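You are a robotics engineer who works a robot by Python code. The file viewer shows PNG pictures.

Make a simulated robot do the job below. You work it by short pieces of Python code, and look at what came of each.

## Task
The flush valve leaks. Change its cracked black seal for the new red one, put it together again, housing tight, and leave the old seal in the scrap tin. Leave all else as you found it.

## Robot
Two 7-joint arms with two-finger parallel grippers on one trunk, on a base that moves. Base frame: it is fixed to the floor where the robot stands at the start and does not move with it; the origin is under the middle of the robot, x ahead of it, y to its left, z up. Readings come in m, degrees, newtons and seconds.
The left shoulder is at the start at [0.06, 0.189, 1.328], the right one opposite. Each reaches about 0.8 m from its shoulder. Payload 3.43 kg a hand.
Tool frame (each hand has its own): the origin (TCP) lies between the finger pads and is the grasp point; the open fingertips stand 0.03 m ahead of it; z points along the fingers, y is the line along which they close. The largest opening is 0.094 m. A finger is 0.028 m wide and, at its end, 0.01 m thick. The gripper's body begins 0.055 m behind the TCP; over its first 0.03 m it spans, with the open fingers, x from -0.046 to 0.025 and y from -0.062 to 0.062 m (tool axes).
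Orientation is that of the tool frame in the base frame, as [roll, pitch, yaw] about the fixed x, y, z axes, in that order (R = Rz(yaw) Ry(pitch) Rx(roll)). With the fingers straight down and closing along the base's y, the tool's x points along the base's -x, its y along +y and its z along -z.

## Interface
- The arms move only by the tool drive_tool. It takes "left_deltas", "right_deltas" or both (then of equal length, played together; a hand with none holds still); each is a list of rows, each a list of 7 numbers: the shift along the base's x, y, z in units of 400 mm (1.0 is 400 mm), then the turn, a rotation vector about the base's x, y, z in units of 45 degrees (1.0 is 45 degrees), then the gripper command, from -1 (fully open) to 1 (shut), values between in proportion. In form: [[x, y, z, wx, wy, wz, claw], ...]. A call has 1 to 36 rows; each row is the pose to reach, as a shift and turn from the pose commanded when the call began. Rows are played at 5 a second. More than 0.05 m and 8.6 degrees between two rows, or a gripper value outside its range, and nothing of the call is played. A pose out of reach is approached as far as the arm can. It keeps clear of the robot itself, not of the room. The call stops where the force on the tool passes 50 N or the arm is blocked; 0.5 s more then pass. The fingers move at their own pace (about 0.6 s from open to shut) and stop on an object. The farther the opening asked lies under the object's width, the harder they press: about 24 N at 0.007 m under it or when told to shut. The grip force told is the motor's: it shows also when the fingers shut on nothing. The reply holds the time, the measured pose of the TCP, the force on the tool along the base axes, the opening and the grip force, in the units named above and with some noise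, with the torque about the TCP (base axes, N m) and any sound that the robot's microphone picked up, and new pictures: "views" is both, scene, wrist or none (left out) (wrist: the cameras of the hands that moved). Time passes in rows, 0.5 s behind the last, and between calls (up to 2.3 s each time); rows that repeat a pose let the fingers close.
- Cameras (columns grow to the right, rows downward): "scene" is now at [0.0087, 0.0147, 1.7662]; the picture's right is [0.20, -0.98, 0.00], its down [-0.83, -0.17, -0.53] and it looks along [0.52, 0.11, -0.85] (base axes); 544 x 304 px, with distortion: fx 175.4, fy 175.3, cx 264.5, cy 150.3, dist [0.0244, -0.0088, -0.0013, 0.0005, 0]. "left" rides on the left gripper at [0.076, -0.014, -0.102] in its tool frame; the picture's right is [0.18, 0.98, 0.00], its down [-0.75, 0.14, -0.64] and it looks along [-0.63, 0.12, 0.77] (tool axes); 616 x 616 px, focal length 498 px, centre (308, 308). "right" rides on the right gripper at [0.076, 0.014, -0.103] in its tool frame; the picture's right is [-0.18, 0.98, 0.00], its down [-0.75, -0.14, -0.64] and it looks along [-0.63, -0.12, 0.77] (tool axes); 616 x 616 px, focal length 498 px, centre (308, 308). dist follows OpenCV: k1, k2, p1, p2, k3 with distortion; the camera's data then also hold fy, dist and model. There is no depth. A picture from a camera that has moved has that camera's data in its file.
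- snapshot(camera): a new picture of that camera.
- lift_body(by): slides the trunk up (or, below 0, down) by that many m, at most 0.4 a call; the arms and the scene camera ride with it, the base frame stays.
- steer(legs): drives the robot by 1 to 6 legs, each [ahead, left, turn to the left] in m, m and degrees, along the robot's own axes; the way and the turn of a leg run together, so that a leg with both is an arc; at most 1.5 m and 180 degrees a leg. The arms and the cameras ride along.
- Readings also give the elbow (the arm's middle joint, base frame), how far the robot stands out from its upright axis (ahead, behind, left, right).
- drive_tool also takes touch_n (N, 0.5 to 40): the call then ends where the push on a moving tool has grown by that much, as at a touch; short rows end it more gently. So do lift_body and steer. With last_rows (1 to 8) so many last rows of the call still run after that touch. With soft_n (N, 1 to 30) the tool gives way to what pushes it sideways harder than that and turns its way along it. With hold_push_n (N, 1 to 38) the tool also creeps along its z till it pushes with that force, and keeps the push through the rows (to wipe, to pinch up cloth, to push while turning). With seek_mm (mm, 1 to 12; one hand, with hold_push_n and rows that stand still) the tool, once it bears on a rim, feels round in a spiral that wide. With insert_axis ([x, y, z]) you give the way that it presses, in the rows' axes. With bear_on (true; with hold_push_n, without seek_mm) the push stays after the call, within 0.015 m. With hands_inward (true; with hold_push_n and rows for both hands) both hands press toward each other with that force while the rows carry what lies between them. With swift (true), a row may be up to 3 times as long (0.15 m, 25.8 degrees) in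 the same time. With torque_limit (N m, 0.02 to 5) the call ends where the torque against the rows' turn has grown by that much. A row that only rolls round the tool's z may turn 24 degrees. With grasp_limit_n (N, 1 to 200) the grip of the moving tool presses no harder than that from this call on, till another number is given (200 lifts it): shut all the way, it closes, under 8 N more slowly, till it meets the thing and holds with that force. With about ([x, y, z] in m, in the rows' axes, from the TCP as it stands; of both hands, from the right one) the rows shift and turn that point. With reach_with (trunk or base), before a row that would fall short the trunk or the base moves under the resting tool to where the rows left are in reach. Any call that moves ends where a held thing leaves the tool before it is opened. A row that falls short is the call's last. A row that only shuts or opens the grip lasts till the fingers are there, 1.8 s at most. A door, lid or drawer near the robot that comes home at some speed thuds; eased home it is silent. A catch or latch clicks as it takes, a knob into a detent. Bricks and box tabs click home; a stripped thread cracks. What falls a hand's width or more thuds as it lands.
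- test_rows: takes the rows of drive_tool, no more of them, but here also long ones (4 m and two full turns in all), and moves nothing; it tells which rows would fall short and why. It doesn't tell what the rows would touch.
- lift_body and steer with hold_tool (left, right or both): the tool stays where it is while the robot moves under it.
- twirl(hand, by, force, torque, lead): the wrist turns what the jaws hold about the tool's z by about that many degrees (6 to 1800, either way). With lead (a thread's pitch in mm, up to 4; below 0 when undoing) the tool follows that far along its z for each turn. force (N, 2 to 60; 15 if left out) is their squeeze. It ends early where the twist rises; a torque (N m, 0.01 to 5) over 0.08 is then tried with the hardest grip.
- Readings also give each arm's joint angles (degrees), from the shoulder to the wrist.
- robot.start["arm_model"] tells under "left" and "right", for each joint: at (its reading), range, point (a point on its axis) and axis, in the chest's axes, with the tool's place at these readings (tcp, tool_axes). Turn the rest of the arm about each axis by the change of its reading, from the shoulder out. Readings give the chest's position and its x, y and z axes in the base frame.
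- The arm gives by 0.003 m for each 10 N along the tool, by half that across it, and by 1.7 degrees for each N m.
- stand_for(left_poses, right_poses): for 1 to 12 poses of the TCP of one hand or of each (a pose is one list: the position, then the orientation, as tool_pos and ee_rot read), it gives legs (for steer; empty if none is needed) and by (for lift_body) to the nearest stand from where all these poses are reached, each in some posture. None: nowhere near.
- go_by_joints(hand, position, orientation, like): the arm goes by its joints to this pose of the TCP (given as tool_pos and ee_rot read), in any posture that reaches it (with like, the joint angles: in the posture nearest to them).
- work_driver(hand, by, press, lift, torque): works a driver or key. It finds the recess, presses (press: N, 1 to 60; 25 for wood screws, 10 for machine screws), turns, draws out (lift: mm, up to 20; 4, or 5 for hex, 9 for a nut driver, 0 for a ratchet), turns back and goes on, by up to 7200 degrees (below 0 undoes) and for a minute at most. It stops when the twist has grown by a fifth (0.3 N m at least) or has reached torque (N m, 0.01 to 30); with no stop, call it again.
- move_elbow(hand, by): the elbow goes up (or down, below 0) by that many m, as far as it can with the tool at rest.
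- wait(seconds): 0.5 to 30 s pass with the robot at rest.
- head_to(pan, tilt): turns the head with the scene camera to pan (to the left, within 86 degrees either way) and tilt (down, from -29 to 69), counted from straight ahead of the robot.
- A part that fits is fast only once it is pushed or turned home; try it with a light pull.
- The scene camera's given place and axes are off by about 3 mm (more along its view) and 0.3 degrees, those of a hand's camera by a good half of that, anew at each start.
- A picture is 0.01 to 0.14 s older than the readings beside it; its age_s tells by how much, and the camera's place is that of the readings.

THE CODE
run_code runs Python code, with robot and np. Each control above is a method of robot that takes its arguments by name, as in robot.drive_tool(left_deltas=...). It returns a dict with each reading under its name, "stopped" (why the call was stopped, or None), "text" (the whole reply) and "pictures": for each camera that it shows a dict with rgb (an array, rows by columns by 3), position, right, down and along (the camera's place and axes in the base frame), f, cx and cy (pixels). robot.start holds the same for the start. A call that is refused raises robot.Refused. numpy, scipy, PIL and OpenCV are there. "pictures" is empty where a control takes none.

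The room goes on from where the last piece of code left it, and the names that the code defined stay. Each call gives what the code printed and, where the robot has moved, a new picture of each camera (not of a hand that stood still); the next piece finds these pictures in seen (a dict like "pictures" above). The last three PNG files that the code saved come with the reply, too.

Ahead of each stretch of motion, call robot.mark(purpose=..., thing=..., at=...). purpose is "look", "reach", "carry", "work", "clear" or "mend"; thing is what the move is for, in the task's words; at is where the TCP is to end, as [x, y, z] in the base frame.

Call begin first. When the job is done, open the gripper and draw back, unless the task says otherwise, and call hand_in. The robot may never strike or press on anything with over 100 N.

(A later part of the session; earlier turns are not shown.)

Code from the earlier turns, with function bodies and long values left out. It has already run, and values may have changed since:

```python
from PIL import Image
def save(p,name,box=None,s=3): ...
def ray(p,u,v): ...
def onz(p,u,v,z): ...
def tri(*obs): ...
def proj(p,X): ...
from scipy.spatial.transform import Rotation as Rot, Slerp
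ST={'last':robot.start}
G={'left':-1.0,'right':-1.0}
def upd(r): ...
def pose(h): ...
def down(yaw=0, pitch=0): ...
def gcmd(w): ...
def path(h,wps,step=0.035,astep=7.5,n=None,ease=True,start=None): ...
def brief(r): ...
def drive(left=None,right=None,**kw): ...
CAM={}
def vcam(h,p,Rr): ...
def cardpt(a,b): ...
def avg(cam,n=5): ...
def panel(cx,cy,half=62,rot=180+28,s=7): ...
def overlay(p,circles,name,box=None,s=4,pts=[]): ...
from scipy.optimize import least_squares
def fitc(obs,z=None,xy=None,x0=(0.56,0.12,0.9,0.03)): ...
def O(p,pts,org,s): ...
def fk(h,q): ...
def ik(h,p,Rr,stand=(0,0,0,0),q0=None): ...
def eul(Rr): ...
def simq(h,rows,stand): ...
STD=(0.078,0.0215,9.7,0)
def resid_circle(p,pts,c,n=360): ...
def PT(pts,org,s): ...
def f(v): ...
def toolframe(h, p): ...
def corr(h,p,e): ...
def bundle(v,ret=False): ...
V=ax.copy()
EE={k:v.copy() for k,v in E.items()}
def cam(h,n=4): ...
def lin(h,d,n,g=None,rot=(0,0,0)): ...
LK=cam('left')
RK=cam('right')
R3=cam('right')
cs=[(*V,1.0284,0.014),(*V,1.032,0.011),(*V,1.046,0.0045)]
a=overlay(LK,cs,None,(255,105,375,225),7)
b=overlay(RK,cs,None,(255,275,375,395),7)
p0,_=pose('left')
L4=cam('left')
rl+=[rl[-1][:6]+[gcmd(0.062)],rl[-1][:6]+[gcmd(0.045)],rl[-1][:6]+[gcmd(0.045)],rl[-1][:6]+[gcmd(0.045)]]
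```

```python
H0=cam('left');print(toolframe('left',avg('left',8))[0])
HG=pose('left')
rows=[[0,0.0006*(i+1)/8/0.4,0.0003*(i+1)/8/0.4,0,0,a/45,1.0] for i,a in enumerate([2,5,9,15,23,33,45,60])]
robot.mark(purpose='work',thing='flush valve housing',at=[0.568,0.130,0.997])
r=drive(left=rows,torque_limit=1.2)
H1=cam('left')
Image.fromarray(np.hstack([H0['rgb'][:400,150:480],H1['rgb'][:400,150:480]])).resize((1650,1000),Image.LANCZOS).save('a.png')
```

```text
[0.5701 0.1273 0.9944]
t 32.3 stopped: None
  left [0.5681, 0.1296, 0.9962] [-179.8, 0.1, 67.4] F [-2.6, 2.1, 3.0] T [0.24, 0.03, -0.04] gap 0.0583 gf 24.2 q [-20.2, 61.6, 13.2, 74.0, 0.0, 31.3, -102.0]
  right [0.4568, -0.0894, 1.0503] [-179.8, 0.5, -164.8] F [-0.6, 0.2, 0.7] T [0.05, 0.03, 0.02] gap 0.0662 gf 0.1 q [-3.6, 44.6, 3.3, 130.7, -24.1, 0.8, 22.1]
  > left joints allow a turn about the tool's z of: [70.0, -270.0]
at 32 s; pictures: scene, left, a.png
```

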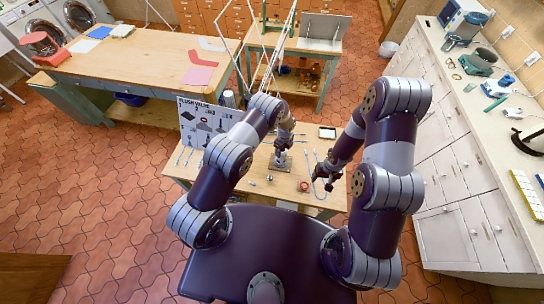

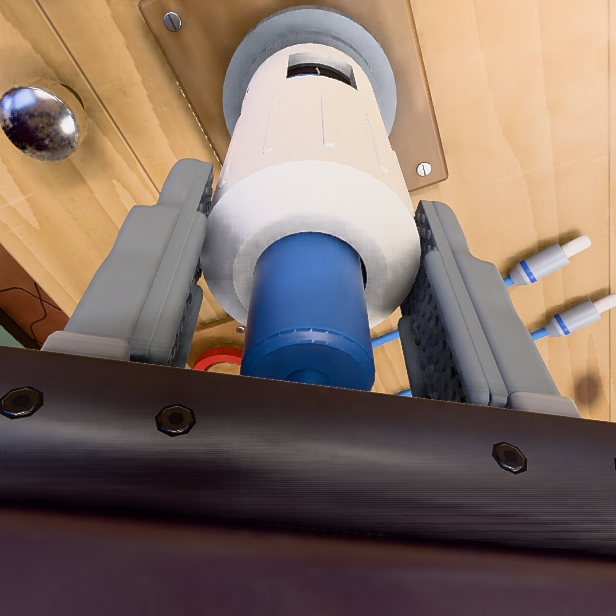

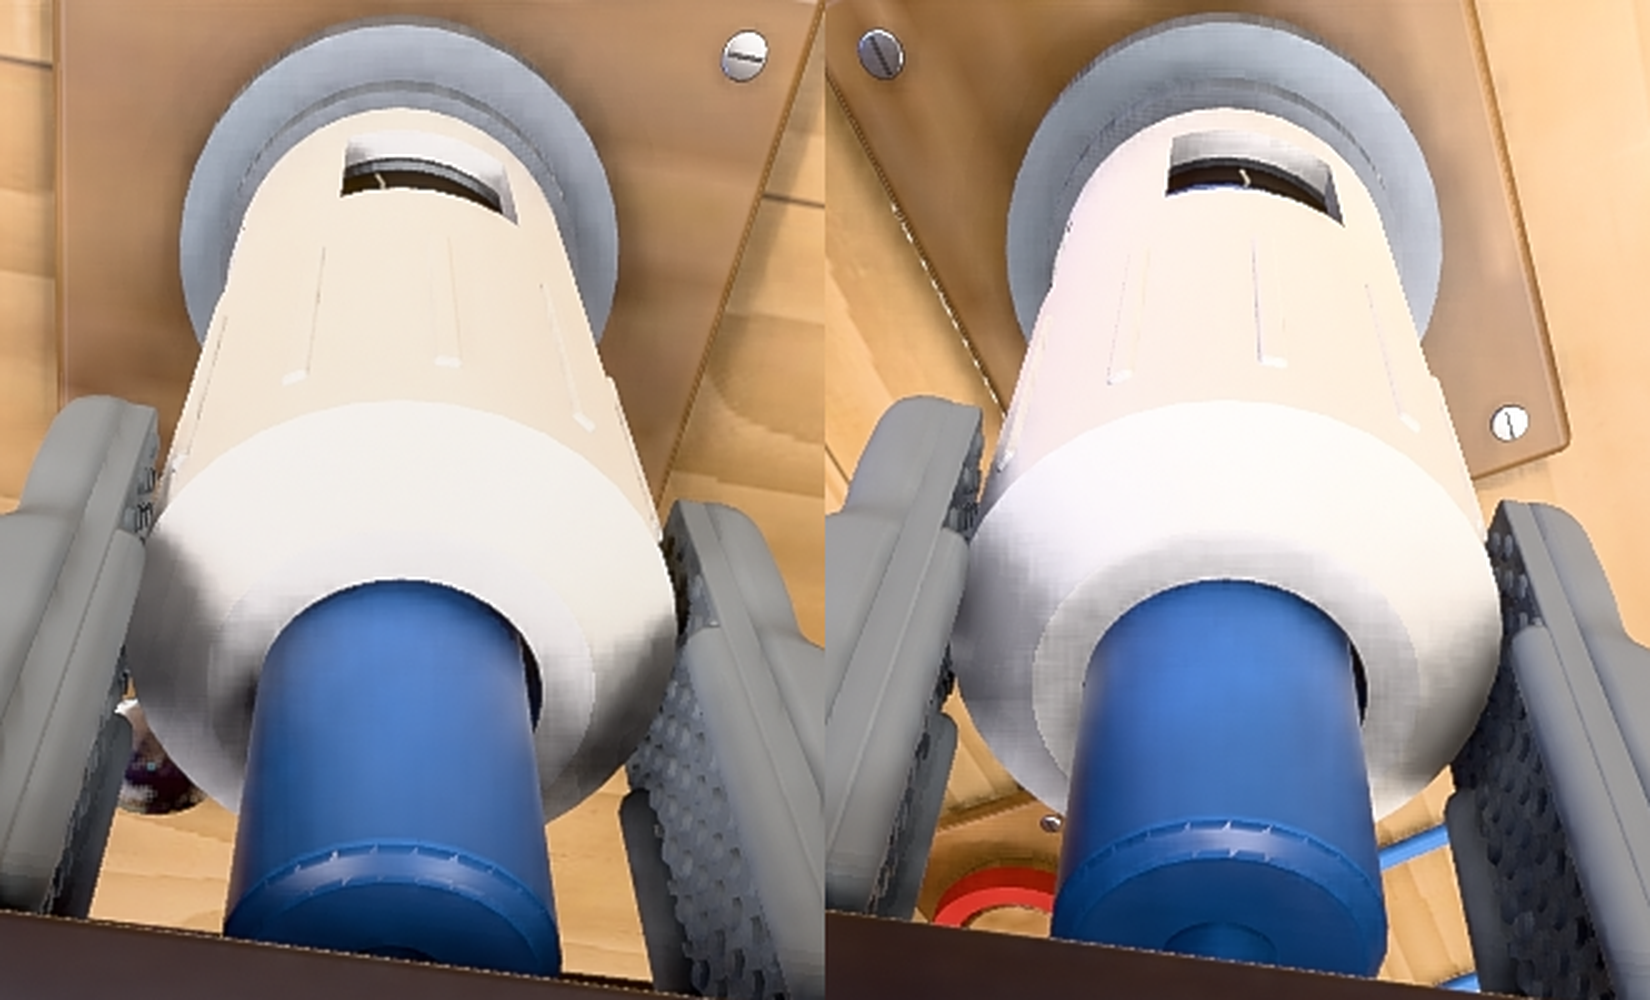

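```python
ps=[robot.snapshot(camera='left')['pictures']['left'] for _ in range(6)]
print(np.array([np.r_[p['position'],p['along']] for p in ps]))
for nm,p in(('H0',H0),('H1',H1)): print(nm,p['position'])
print(CAM)
def fitrim(p,pts,r_=None,z=None,x0=None):
    x0=x0 or (*V,0.985,0.029)
    def un(v):
        v=list(v);return (v[0],v[1],z if z is not None else v[2],r_ if r_ is not None else v[-1])
    v0=[x0[0],x0[1]]+([] if z is not None else [x0[2]])+([] if r_ is not None else [x0[3]])
    s=least_squares(lambda v:resid_circle(p,pts,un(v)),v0,x_scale=0.001);return np.array(un(s.x)),round(float(np.sqrt(np.mean(s.fun**2))),2)
rim=PT([(133,640),(160,530),(260,440),(400,401),(540,430),(640,520),(677,620),(650,720),(560,820),(230,808),(160,740)],(150,0),2.5)
print(fitrim(H0,rim,r_=0.0294),fitrim(H1,rim,r_=0.0294))
print(fitrim(H0,PT([(228,910),(290,865),(400,842),(500,872),(555,930)],(150,0),2.5),r_=0.0139,x0=(*V,1.028,0.014)),fitrim(H1,PT([(228,895),(290,842),(400,819),(500,850),(555,910)],(150,0),2.5),r_=0.0139,x0=(*V,1.028,0.014)))
```

```text
[[ 0.5846  0.2055  1.0967 -0.1357 -0.6283 -0.766 ]
 [ 0.5846  0.2055  1.0967 -0.1357 -0.6283 -0.766 ]
 [ 0.5846  0.2055  1.0967 -0.1357 -0.6283 -0.766 ]
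 [ 0.5846  0.2055  1.0967 -0.1357 -0.6283 -0.766 ]
 [ 0.5846  0.2055  1.0967 -0.1357 -0.6283 -0.766 ]
 [ 0.5846  0.2055  1.0967 -0.1357 -0.6283 -0.766 ]]
H0 [0.6426 0.1539 1.0962]
H1 [0.5835 0.2053 1.0958]
{'left': {'pos': array([ 0.076 , -0.0156, -0.1027]), 'right': array([ 0.1831,  0.9831, -0.0015]), 'down': array([-0.7543,  0.1396, -0.6416]), 'along': array([-0.6305,  0.1186,  0.7671])}, 'right': {'pos': array([ 0.075 ,  0.0128, -0.1024]), 'right': array([-0.1851,  0.9827, -0.0002]), 'down': array([-0.7549, -0.1423, -0.6402]), 'along': array([-0.6291, -0.1183,  0.7683])}}
(array([0.5687, 0.1283, 0.9853, 0.0294]), 1.05) (array([0.5678, 0.1286, 0.985 , 0.0294]), 1.06)
(array([0.5697, 0.1302, 1.0301, 0.0139]), 0.53) (array([0.5668, 0.1305, 1.0273, 0.0139]), 0.39)
at 32 s; pictures: none, as the robot has not moved
```

```python
def turn(h,deg,lead,per=18,g=1.0,dxy=(0,0)):
    n=int(np.ceil(abs(deg)/per))+1
    u=np.r_[0.5,np.ones(n-2),0.5];u=np.cumsum(u)/u.sum()
    return [[dxy[0]*k/0.4,dxy[1]*k/0.4,deg*k/360*lead/0.4,0,0,deg*k/45,g] for k in u.tolist()]
r=drive(left=turn('left',130,0.010),torque_limit=1.0)
H2=cam('left');print(H2['position'])
Image.fromarray(np.hstack([H1['rgb'][:400,150:480],H2['rgb'][:400,150:480]])).resize((1650,1000),Image.LANCZOS).save('a.png')
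```

```text
t 34.5 stopped: None
  left [0.5676, 0.1292, 0.9979] [179.8, 0.3, -161.9] F [-0.9, -0.1, -0.2] T [0.09, 0.04, -0.03] gap 0.0583 gf 23.9 q [-20.5, 60.0, 15.1, 73.8, -0.7, 30.8, 29.5]
  right [0.4579, -0.0896, 1.049] [-179.8, 0.5, -164.8] F [0.8, 1.4, 0.2] T [0.0, 0.0, 0.01] gap 0.0662 gf 0.0 q [-3.6, 44.5, 3.3, 130.8, -24.1, 0.8, 22.1]
  > left joints allow a turn about the tool's z of: [200.0, -140.0]
[0.5004 0.0899 1.0984]
at 34 s; pictures: scene, left, a.png
```

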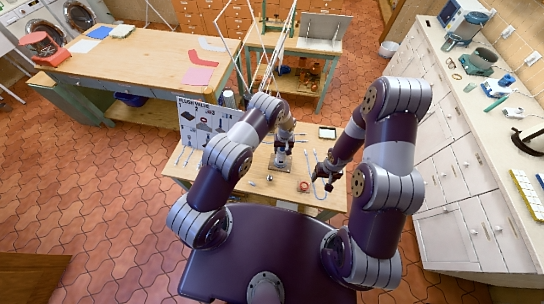

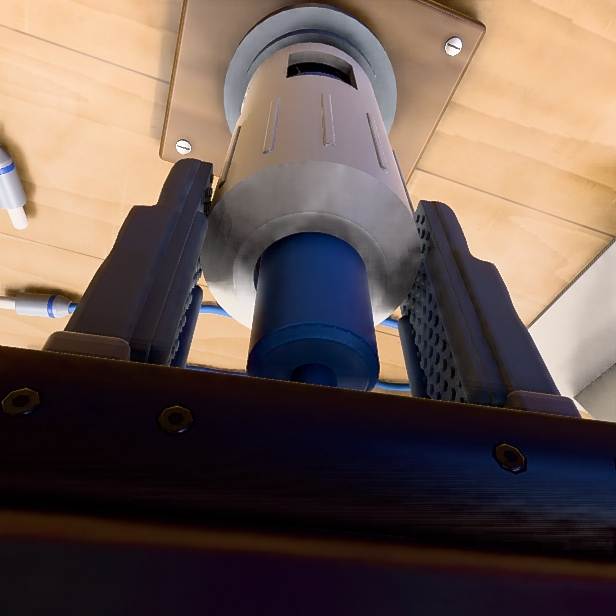

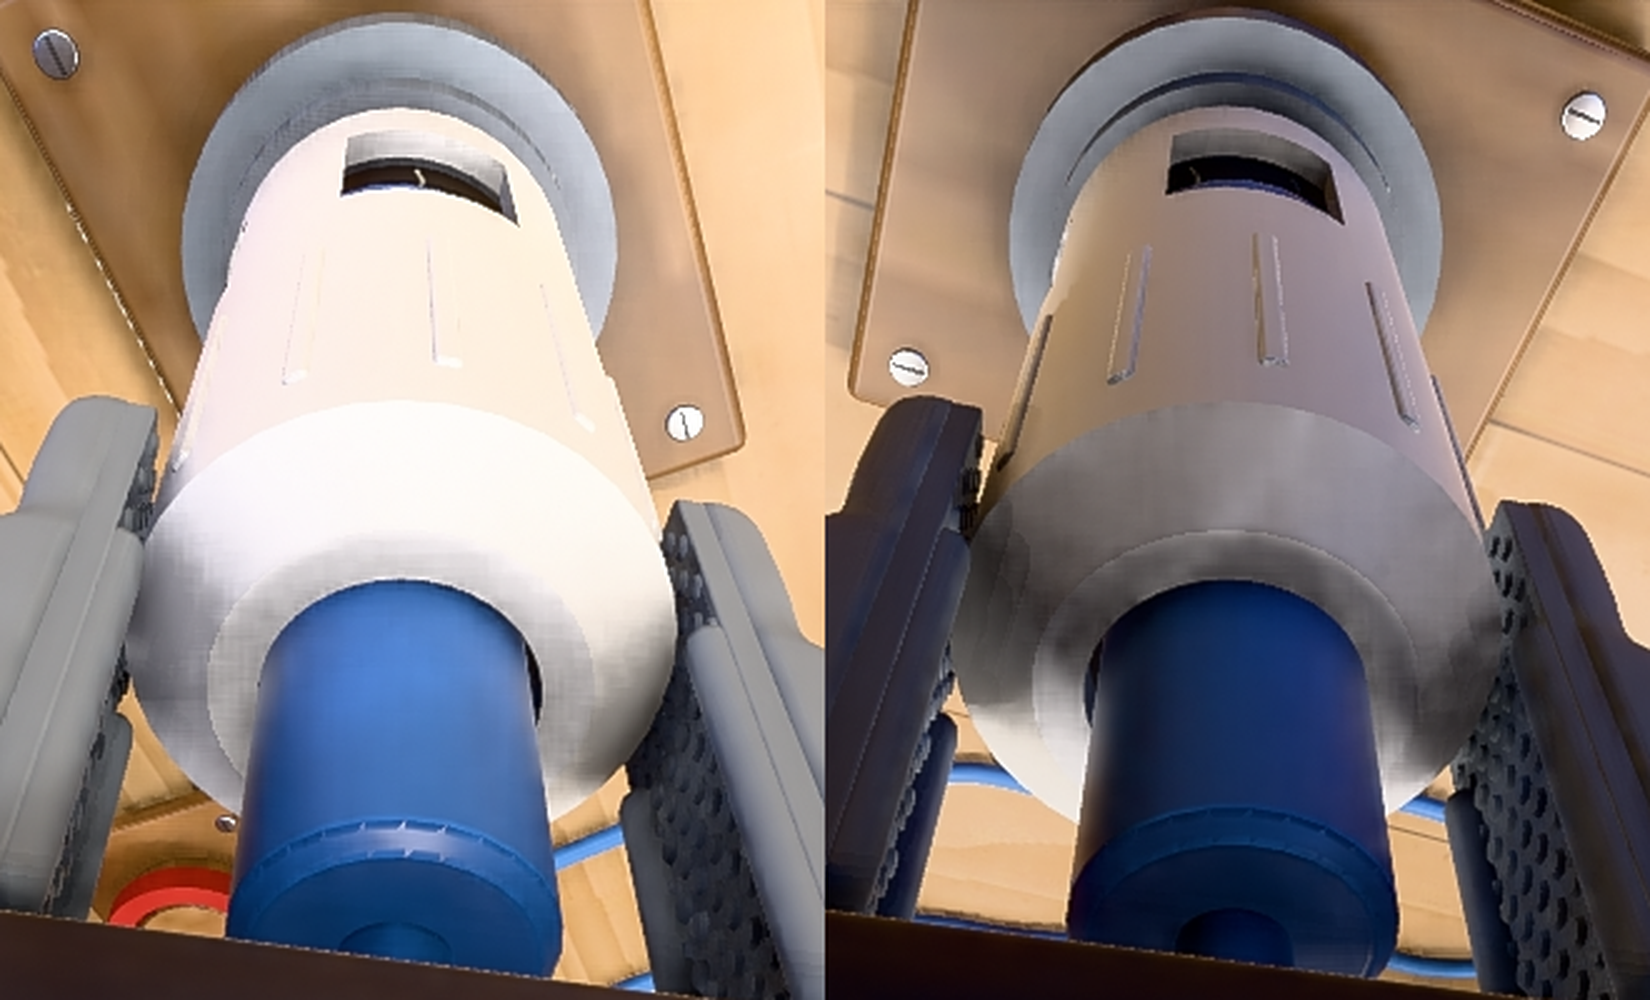

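```python
r=drive(left=turn('left',134,0.015),torque_limit=1.0)
H3=cam('left');print(H3['position'])
```

```text
t 36.7 stopped: None
  left [0.5688, 0.1289, 1.0034] [-179.9, 0.3, -28.0] F [0.2, 2.0, -0.7] T [0.2, -0.06, 0.04] gap 0.0583 gf 24.5 q [-20.5, 58.8, 16.3, 72.8, -0.6, 32.2, 163.5]
  right [0.458, -0.0893, 1.049] [-179.8, 0.5, -164.8] F [-0.4, 0.6, -1.0] T [0.01, -0.03, 0.04] gap 0.0662 gf 0.0 q [-3.6, 44.5, 3.3, 130.7, -24.1, 0.8, 22.1]
  > left joints allow a turn about the tool's z of: [330.0, -10.0]
[0.6426 0.1053 1.1023]
at 37 s; pictures: scene, left
```

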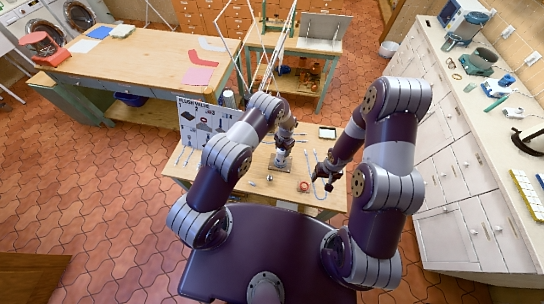

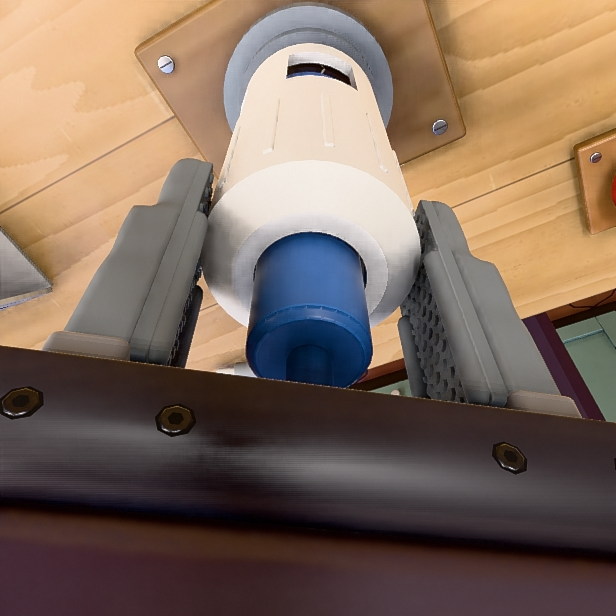

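```python
HFREE=pose('left')
robot.mark(purpose='carry',thing='flush valve housing',at=[0.45,0.265,0.97])
r=drive(left=lin('left',(0,0,0.025),5),touch_n=7)
H4=cam('left');print(H4['position'])
```

```text
t 38.1 stopped: None
  left [0.5684, 0.1274, 1.0296] [179.9, 0.3, -28.0] F [0.2, -1.0, 0.2] T [-0.01, 0.02, -0.03] gap 0.0583 gf 24.0 q [-20.4, 55.1, 15.9, 75.0, 0.1, 34.2, 162.7]
  right [0.4578, -0.0895, 1.0489] [-179.8, 0.5, -164.8] F [0.3, -0.9, 0.0] T [0.01, 0.03, 0.01] gap 0.0662 gf 0.0 q [-3.6, 44.5, 3.3, 130.7, -24.1, 0.8, 22.1]
  > left joints allow a turn about the tool's z of: [330.0, -10.0]
[0.6432 0.1064 1.1289]
at 38 s; pictures: scene, left
```

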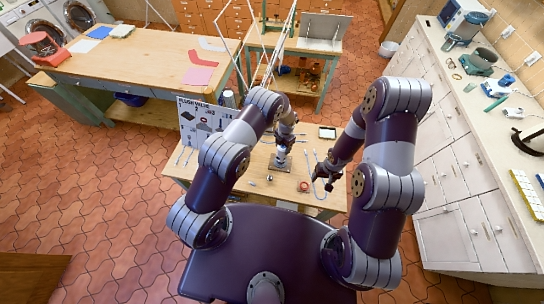

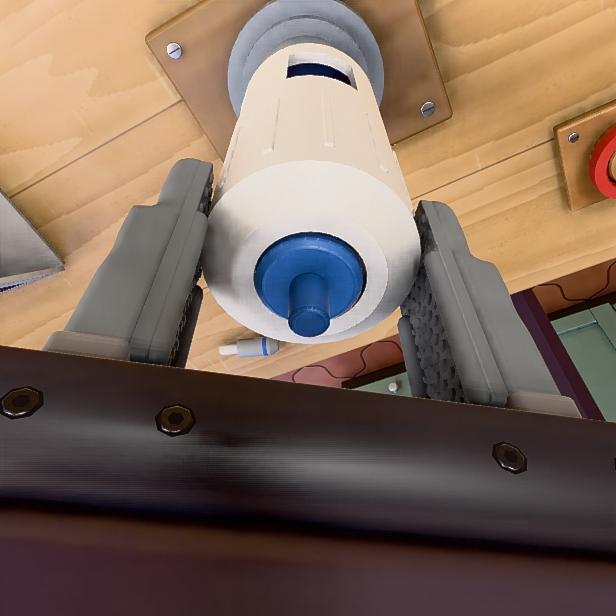

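```python
o_,d_=ray(H0,307,43.2)
ts=np.linspace(0.1,0.3,2001);Xs=o_+ts[:,None]*d_;rad=np.linalg.norm(Xs[:,:2]-[0.5685,0.1285],axis=1);print('housing bottom',Xs[np.argmax(rad<0.0294)])
HS=np.array([0.45,0.265])
p0,R0_=pose('left')
rl=path('left',[((0.568,0.1285,1.07),down(152)),((0.568,0.1285,1.19),),((0.55,0.15,1.198),),((0.49,0.225,1.17),),((0.455,0.26,1.09),),((*HS,0.98),)],step=0.028)
print(len(rl),robot.test_rows(left_deltas=rl)['text'])
for r_ in rl: print((p0+np.array(r_[:3])*.4).round(3))
```

```text
housing bottom [0.5959 0.139  0.8685]
21 every row is in reach
[0.568 0.128 1.035]
[0.568 0.128 1.051]
[0.568 0.128 1.076]
[0.568 0.128 1.103]
[0.568 0.128 1.13 ]
[0.568 0.128 1.156]
[0.568 0.128 1.183]
[0.556 0.143 1.195]
[0.54  0.163 1.193]
[0.524 0.183 1.186]
[0.508 0.203 1.178]
[0.492 0.223 1.171]
[0.481 0.234 1.149]
[0.471 0.244 1.127]
[0.461 0.254 1.104]
[0.455 0.26  1.08 ]
[0.453 0.262 1.053]
[0.452 0.263 1.026]
[0.451 0.264 1.001]
[0.45  0.265 0.985]
[0.45  0.265 0.98 ]
at 38 s; pictures: scene
```

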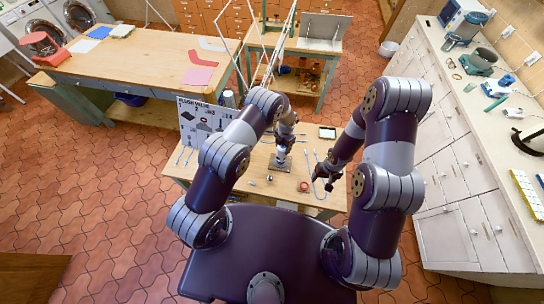

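```python
r=drive(left=rl)
r=drive(left=lin('left',(0,0,-0.022),8),touch_n=3)
```

```text
t 42.6 stopped: None
  left [0.4508, 0.2644, 0.9794] [179.9, 0.1, -28.0] F [-0.7, 0.1, -0.8] T [-0.02, 0.03, 0.01] gap 0.0583 gf 24.1 q [-1.6, 46.4, 28.8, 97.1, 0.3, 7.7, 143.7]
  right [0.458, -0.089, 1.049] [-179.8, 0.5, -164.8] F [-0.3, 0.1, 0.5] T [-0.02, 0.01, 0.04] gap 0.0662 gf 0.1 q [-3.6, 43.7, 5.4, 129.5, -24.7, 0.8, 22.7]
  > left joints allow a turn about the tool's z of: [310.0, -30.0]
t 44.7 stopped: stopped in row 8 (left hand): the force on the tool changed by as much as was asked; the commanded pose now lies on the row's line, as far along as the tool got
  left [0.4512, 0.2675, 0.9629] [179.9, 0.1, -28.0] F [-0.4, -0.2, 0.8] T [0.02, -0.03, 0.01] gap 0.0583 gf 24.1 q [-1.4, 49.2, 29.2, 94.9, 0.4, 6.8, 143.4]
  right [0.4581, -0.0889, 1.0488] [-179.8, 0.5, -164.8] F [0.6, 0.5, 0.0] T [-0.03, 0.04, -0.02] gap 0.0662 gf 0.0 q [-3.6, 43.7, 5.4, 129.5, -24.6, 0.8, 22.6]
  > left joints allow a turn about the tool's z of: [310.0, -30.0]
  > stopped in row 8 (left hand): the force on the tool changed by as much as was asked; the commanded pose now lies on the row's line, as far along as the tool got
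at 45 s; pictures: scene, left
```

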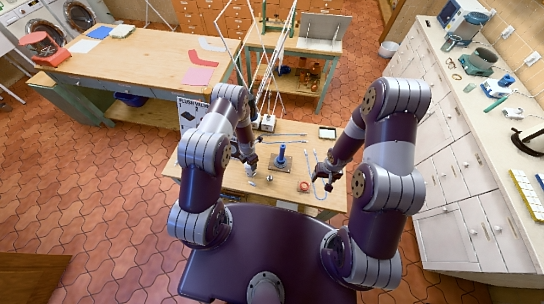

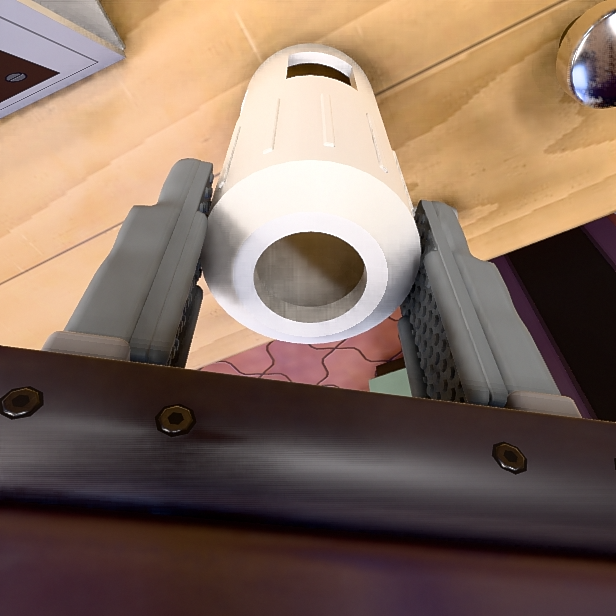

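```python
HDOWN=pose('left');H5=cam('left')
p0,R0_=pose('left')
rl=[[0]*6+[gcmd(0.066)],[0]*6+[gcmd(0.076)]];G['left']=gcmd(0.076)
rl+=path('left',[(p0+[0,0,0.045],down(152)),((0.49,0.22,1.085),None,gcmd(0.066)),((0.555,0.143,1.095),),((0.5675,0.1287,1.075),None,gcmd(0.055))],step=0.032)
robot.mark(purpose='reach',thing='flush valve plunger',at=[0.5675,0.1287,1.03])
r=drive(left=rl)
L5=cam('left')
overlay(L5,[(*V,1.0284,0.014),(*V,1.043,0.004),(*V,0.8619,0.04)],'l.png',(180,0,440,280),4)
```

```text
t 48.0 stopped: None
  left [0.567, 0.1271, 1.076] [179.7, -0.1, -28.3] F [0.2, 0.0, -0.3] T [0.01, 0.01, -0.01] gap 0.0554 gf 0.1 q [-20.4, 48.9, 14.5, 79.5, 0.4, 37.0, 162.2]
  right [0.4581, -0.0895, 1.049] [-179.8, 0.5, -164.8] F [0.8, 0.4, 0.5] T [-0.02, -0.03, -0.01] gap 0.0662 gf 0.0 q [-3.6, 43.6, 5.5, 129.5, -24.7, 0.8, 22.7]
  > left joints allow a turn about the tool's z of: [330.0, -10.0]
at 48 s; pictures: scene, left, l.png
```

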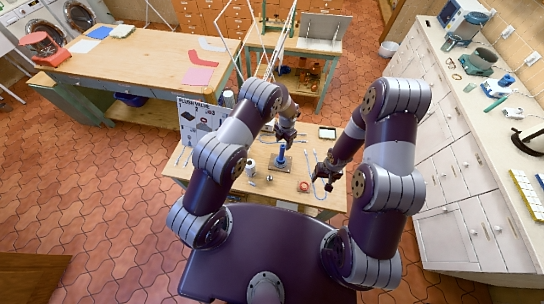

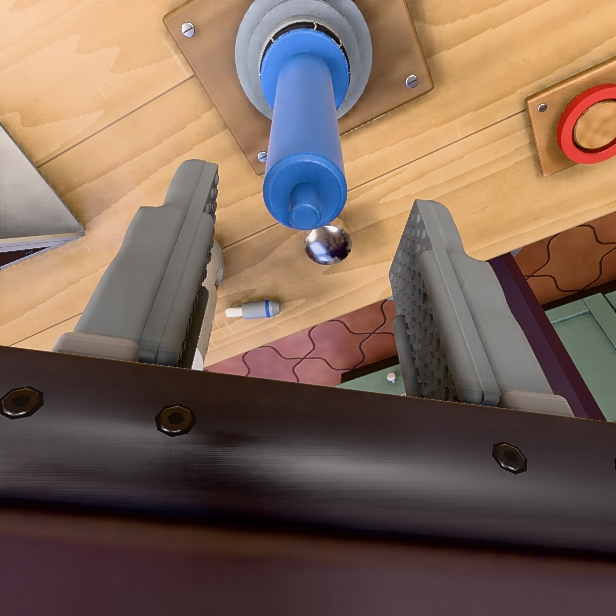

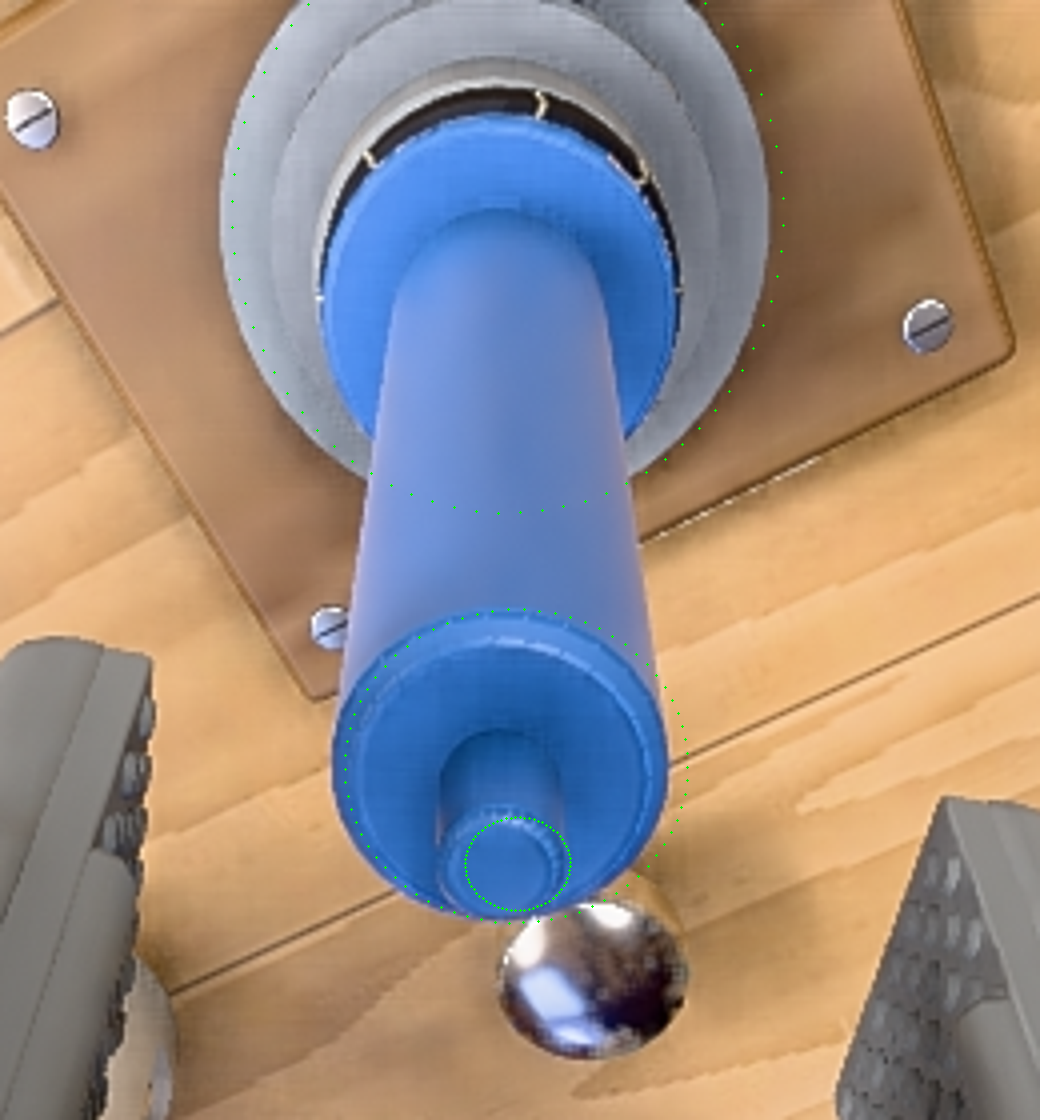

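```python
def tf(h,p):
    c=CAM[h];e=EE[h];A=Rot.from_rotvec(e[3:6]).as_matrix()@np.c_[c['right'],c['down'],c['along']];B=np.c_[p['right'],p['down'],p['along']]
    Rm=Rot.from_matrix(B@np.linalg.inv(A));return p['position']-Rm.apply(c['pos']+e[:3]),Rm
def intool(h,p,X):
    tp,Rm=tf(h,p);return Rm.inv().apply(np.array(X[:3])-tp)
c=fitrim(H0,rim,r_=0.0294)[0];print('housing in tool',intool('left',H0,c))
kc=fitrim(LK,np.array([(253,262),(262,225),(290,207),(312,204),(345,213),(368,240),(371,265),(355,297),(312,312),(275,300)],float),r_=0.0175,x0=(*V,1.09,0.0175));print(kc,'knob in tool',intool('left',LK,kc[0]))
o5=(180,0)
bt=fitrim(L5,PT([(333,770),(355,690),(420,630),(500,608),(590,630),(650,700),(667,775),(640,855),(570,908),(430,905),(360,855)],o5,4),r_=0.0139,x0=(*V,1.028,0.014));print(bt,intool('left',L5,bt[0]))
fl5=fitrim(L5,PT([(220,220),(235,100),(280,20),(768,210),(755,100),(710,10),(745,340),(680,440),(250,350),(320,445)],o5,4),r_=0.0399,x0=(*V,0.862,0.04));print('flange',fl5)
print('plunger flange',fitrim(L5,PT([(325,300),(345,210),(410,140),(500,115),(590,142),(655,215),(675,300),(655,390),(345,390)],o5,4),r_=0.0235,x0=(*V,0.9,0.024)))
print(tf('left',L5)[0])
```

```text
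housing in tool [-0.0012 -0.0011  0.0091]
(array([0.5683, 0.128 , 1.0901, 0.0175]), 2.07) knob in tool [-0.0032 -0.0007  0.0137]
(array([0.5671, 0.1297, 1.0274, 0.0139]), 0.55) [-0.0002 -0.0031  0.048 ]
flange (array([0.5686, 0.1297, 0.8648, 0.0399]), 0.65)
plunger flange (array([0.5661, 0.1299, 0.8935, 0.0235]), 0.14)
[0.5659 0.1271 1.0754]
at 48 s; pictures: none, as the robot has not moved
```

```python
p0,R0_=pose('left')
d=R0_.apply([0.0005,-0.002,0]);d[2]=0
tgt=p0+d;tgt[2]=1.026
rl=path('left',[(tgt,down(152),gcmd(0.042))],n=4)
rl+=[rl[-1][:6]+[gcmd(0.032)],rl[-1][:6]+[gcmd(0.018)],rl[-1][:6]+[gcmd(0.018)]]
r=drive(left=rl)
PG=pose('left');P0=cam('left');print(tf('left',P0)[0])
robot.mark(purpose='carry',thing='flush valve plunger',at=[0.47,0.24,1.16])
r=drive(left=lin('left',(0,0,0.03),6),touch_n=8)
P1=cam('left')
Image.fromarray(np.hstack([P0['rgb'][:400,150:480],P1['rgb'][:400,150:480]])).resize((1650,1000),Image.LANCZOS).save('a.png')
```

```text
t 50.4 stopped: None
  left [0.5674, 0.1274, 1.0261] [-179.6, -0.2, -27.8] F [-0.8, -0.6, 0.6] T [0.01, -0.01, -0.02] gap 0.0269 gf 22.9 q [-20.5, 55.5, 15.9, 75.6, -0.7, 32.5, 163.6]
  right [0.4581, -0.0895, 1.0489] [-179.8, 0.5, -164.8] F [0.0, 0.0, 0.1] T [-0.03, 0.01, -0.03] gap 0.0662 gf 0.0 q [-3.6, 43.7, 5.4, 129.5, -24.7, 0.8, 22.7]
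  > left joints allow a turn about the tool's z of: [330.0, -10.0]
[0.5679 0.1279 1.0232]
t 52.1 stopped: None
  left [0.5682, 0.1277, 1.0557] [-179.6, -0.2, -27.8] F [0.3, 0.4, 0.4] T [-0.02, -0.02, -0.01] gap 0.0269 gf 23.0 q [-20.6, 51.4, 15.4, 77.9, -0.6, 34.9, 163.7]
  right [0.4576, -0.0904, 1.0496] [-179.8, 0.5, -164.8] F [0.0, 0.4, 0.3] T [-0.03, 0.0, 0.02] gap 0.0662 gf 0.0 q [-3.6, 43.7, 5.4, 129.5, -24.7, 0.8, 22.6]
  > left joints allow a turn about the tool's z of: [330.0, -10.0]
at 52 s; pictures: scene, left, a.png
```

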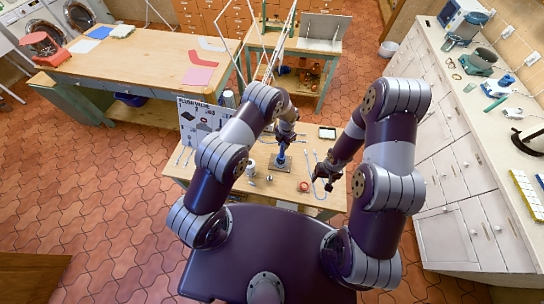

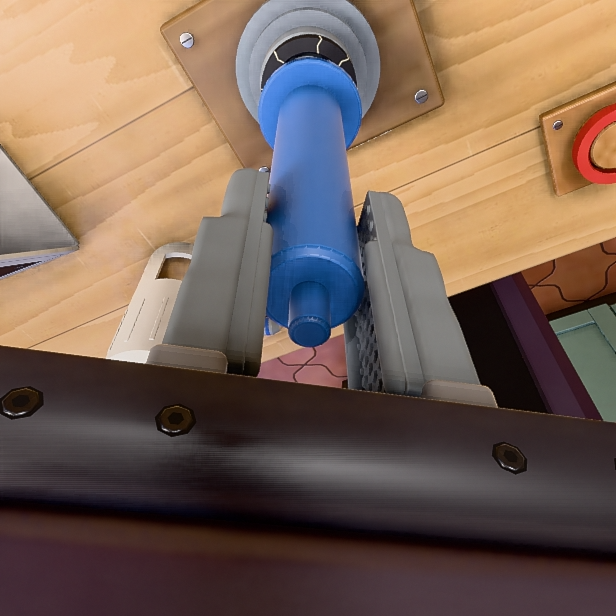

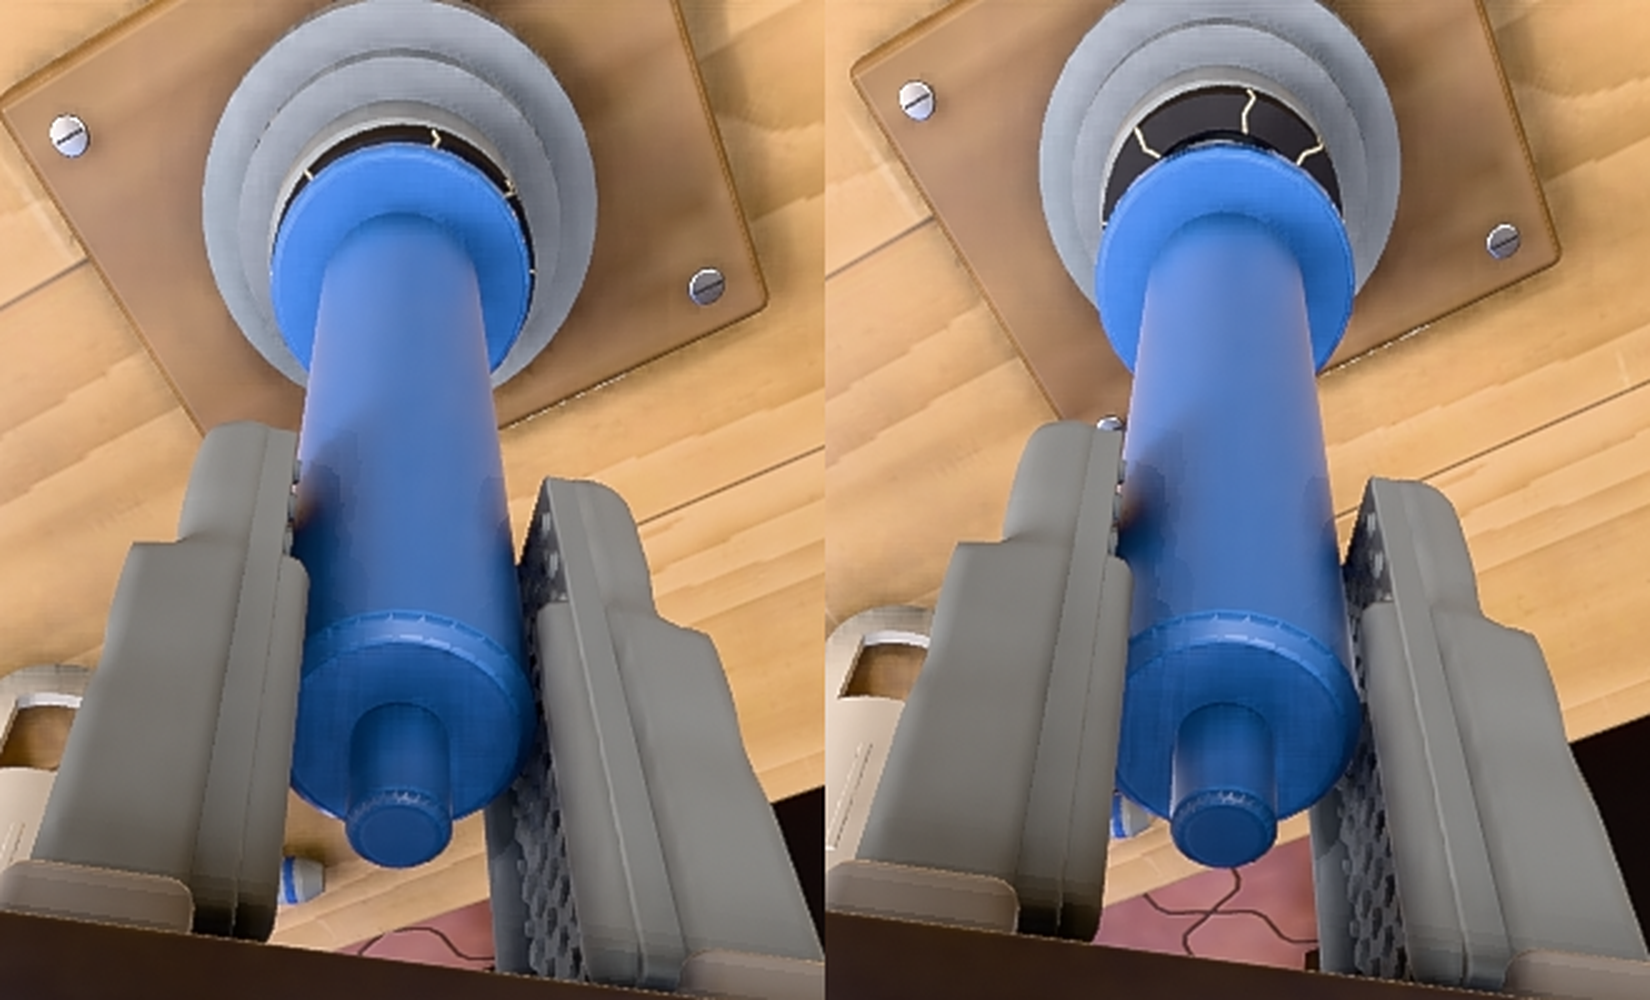

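```python
for dz in(-0.1,-0.13):
    st=(0.078,0.0215,9.7,dz)
    for pit in(25,35,45):
        Rr=down(8,pit);tp=np.array([0.862,-0.085,0.862])-Rr.apply([0,0,0.026])
        print(dz,pit,tp,ik('right',tp,Rr,st,[3,95,-8,35,0,30,0]))
    print(ik('left',(0.39,0.33,1.06),down(152),st,ST['last']['left_joint angles']),ik('left',(*V,1.06),down(152),st,ST['last']['left_joint angles']))
print(ik('right',(*V,1.11),down(25),STD))
WL=np.array([0.385,0.33,1.19])
rl=path('left',[((0.565,0.133,1.10),),((0.52,0.20,1.17),),(WL,down(152))],step=0.03)
rr=[[0]*6+[G['right']]]*4+path('right',[((0.50,0.0,1.10),down(20)),((0.565,0.126,1.105),down(25),gcmd(0.07))],step=0.028)
print(len(rl),len(rr));n=max(len(rl),len(rr));print(robot.test_rows(left_deltas=rl+[rl[-1]]*(n-len(rl)),right_deltas=rr+[rr[-1]]*(n-len(rr)))['text'])
for i in range(n): print((pose('left')[0]+np.array(rl[min(i,len(rl)-1)][:3])*.4).round(3),(pose('right')[0]+np.array(rr[min(i,len(rr)-1)][:3])*.4).round(3))
```

```text
-0.1 25 [ 0.8511 -0.0865  0.8856] (18.7, array([  4., 106., -12.,  20.,   2.,  38.,  -4.]))
-0.1 35 [ 0.8472 -0.0871  0.8833] (0.0, array([  4., 101.,  -9.,  29.,   4.,  24.,  -6.]))
-0.1 45 [ 0.8438 -0.0876  0.8804] (0.0, array([  5.,  84.,  24.,  20.,  16.,   7., -18.]))
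(0.0, array([ 12.,  14.,  21., 120.,   0.,  26., 130.])) (0.0, array([-21.,  40.,  11.,  82.,   0.,  47., 163.]))
-0.13 25 [ 0.8511 -0.0865  0.8856] (13.2, array([  4., 103., -12.,  20.,   2.,  42.,  -3.]))
-0.13 35 [ 0.8472 -0.0871  0.8833] (0.0, array([ 4., 92., -6., 39.,  4., 21., -6.]))
-0.13 45 [ 0.8438 -0.0876  0.8804] (0.0, array([  5.,  90., -12.,  58., -57.,  -2.,  54.]))
(0.0, array([ 12.,  11.,  18., 120.,   0.,  31., 130.])) (0.0, array([-21.,  38.,   9.,  82.,   0.,  51., 163.]))
(0.0, array([-26.,  52.,   5.,  80.,   0.,  44.,  10.]))
14 15
every row is in reach
[0.568 0.129 1.064] [ 0.458 -0.09   1.05 ]
[0.566 0.131 1.087] [ 0.458 -0.09   1.05 ]
[0.559 0.142 1.11 ] [ 0.458 -0.09   1.05 ]
[0.547 0.16  1.128] [ 0.458 -0.09   1.05 ]
[0.535 0.177 1.146] [ 0.461 -0.082  1.054]
[0.524 0.194 1.164] [ 0.471 -0.062  1.065]
[0.507 0.213 1.172] [ 0.481 -0.041  1.077]
[0.487 0.232 1.175] [ 0.491 -0.02   1.089]
[0.467 0.251 1.178] [0.501 0.002 1.1  ]
[0.447 0.27  1.181] [0.513 0.025 1.101]
[0.428 0.289 1.184] [0.525 0.048 1.102]
[0.408 0.308 1.187] [0.537 0.072 1.103]
[0.391 0.324 1.189] [0.549 0.095 1.104]
[0.385 0.33  1.19 ] [0.56  0.117 1.105]
[0.385 0.33  1.19 ] [0.565 0.126 1.105]
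at 52 s; pictures: scene
```

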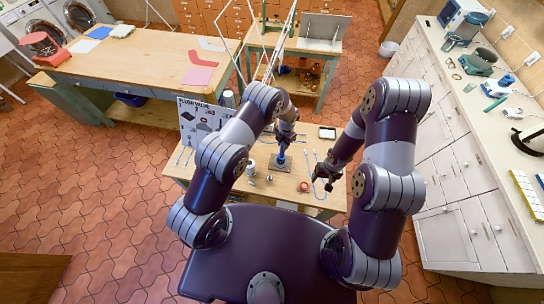

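```python
robot.mark(purpose='carry',thing='flush valve plunger',at=[0.385,0.33,1.19])
r=drive(left=rl,right=rr)
R4=cam('right')
robot.mark(purpose='reach',thing='cracked black seal',at=[0.567,0.128,0.985])
r=upd(robot.lift_body(by=-0.12));brief(r);print(r['chest position'])
R5=cam('right')
save(R4,'a.png',(220,20,400,200),6);save(R5,'b.png',(200,70,420,290),5)
```

```text
t 56.3 stopped: None
  left [0.3864, 0.3312, 1.1896] [179.7, 0.1, -27.8] F [0.2, -0.2, -0.5] T [0.03, 0.02, -0.03] gap 0.0269 gf 22.7 q [12.5, 8.5, 21.8, 118.5, 0.1, 31.4, 130.0]
  right [0.5634, 0.126, 1.1053] [-179.8, 0.3, -155.0] F [0.3, -0.1, -0.4] T [-0.01, 0.0, 0.0] gap 0.0698 gf 0.1 q [-26.0, 62.0, -15.4, 92.1, -0.4, 40.9, 10.9]
  > left joints allow a turn about the tool's z of: [300.0, -40.0]
  > right joints allow a turn about the tool's z of: [160.0, -180.0]
t 58.3 stopped: None
  left [0.3862, 0.3312, 1.0703] [179.7, 0.1, -27.8] F [-0.6, -0.1, -0.6] T [0.01, 0.01, 0.03] gap 0.0269 gf 23.0 q [12.3, 9.7, 20.2, 119.6, 0.1, 30.6, 130.2]
  right [0.5642, 0.1278, 0.9855] [-179.8, 0.3, -155.0] F [0.2, 0.1, -0.1] T [-0.01, 0.01, 0.01] gap 0.0698 gf 0.2 q [-26.1, 63.3, -17.2, 92.7, -0.4, 40.9, 11.0]
[0.079, 0.0216, 1.2153]
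at 58 s; pictures: scene, right, left, a.png, b.png
```

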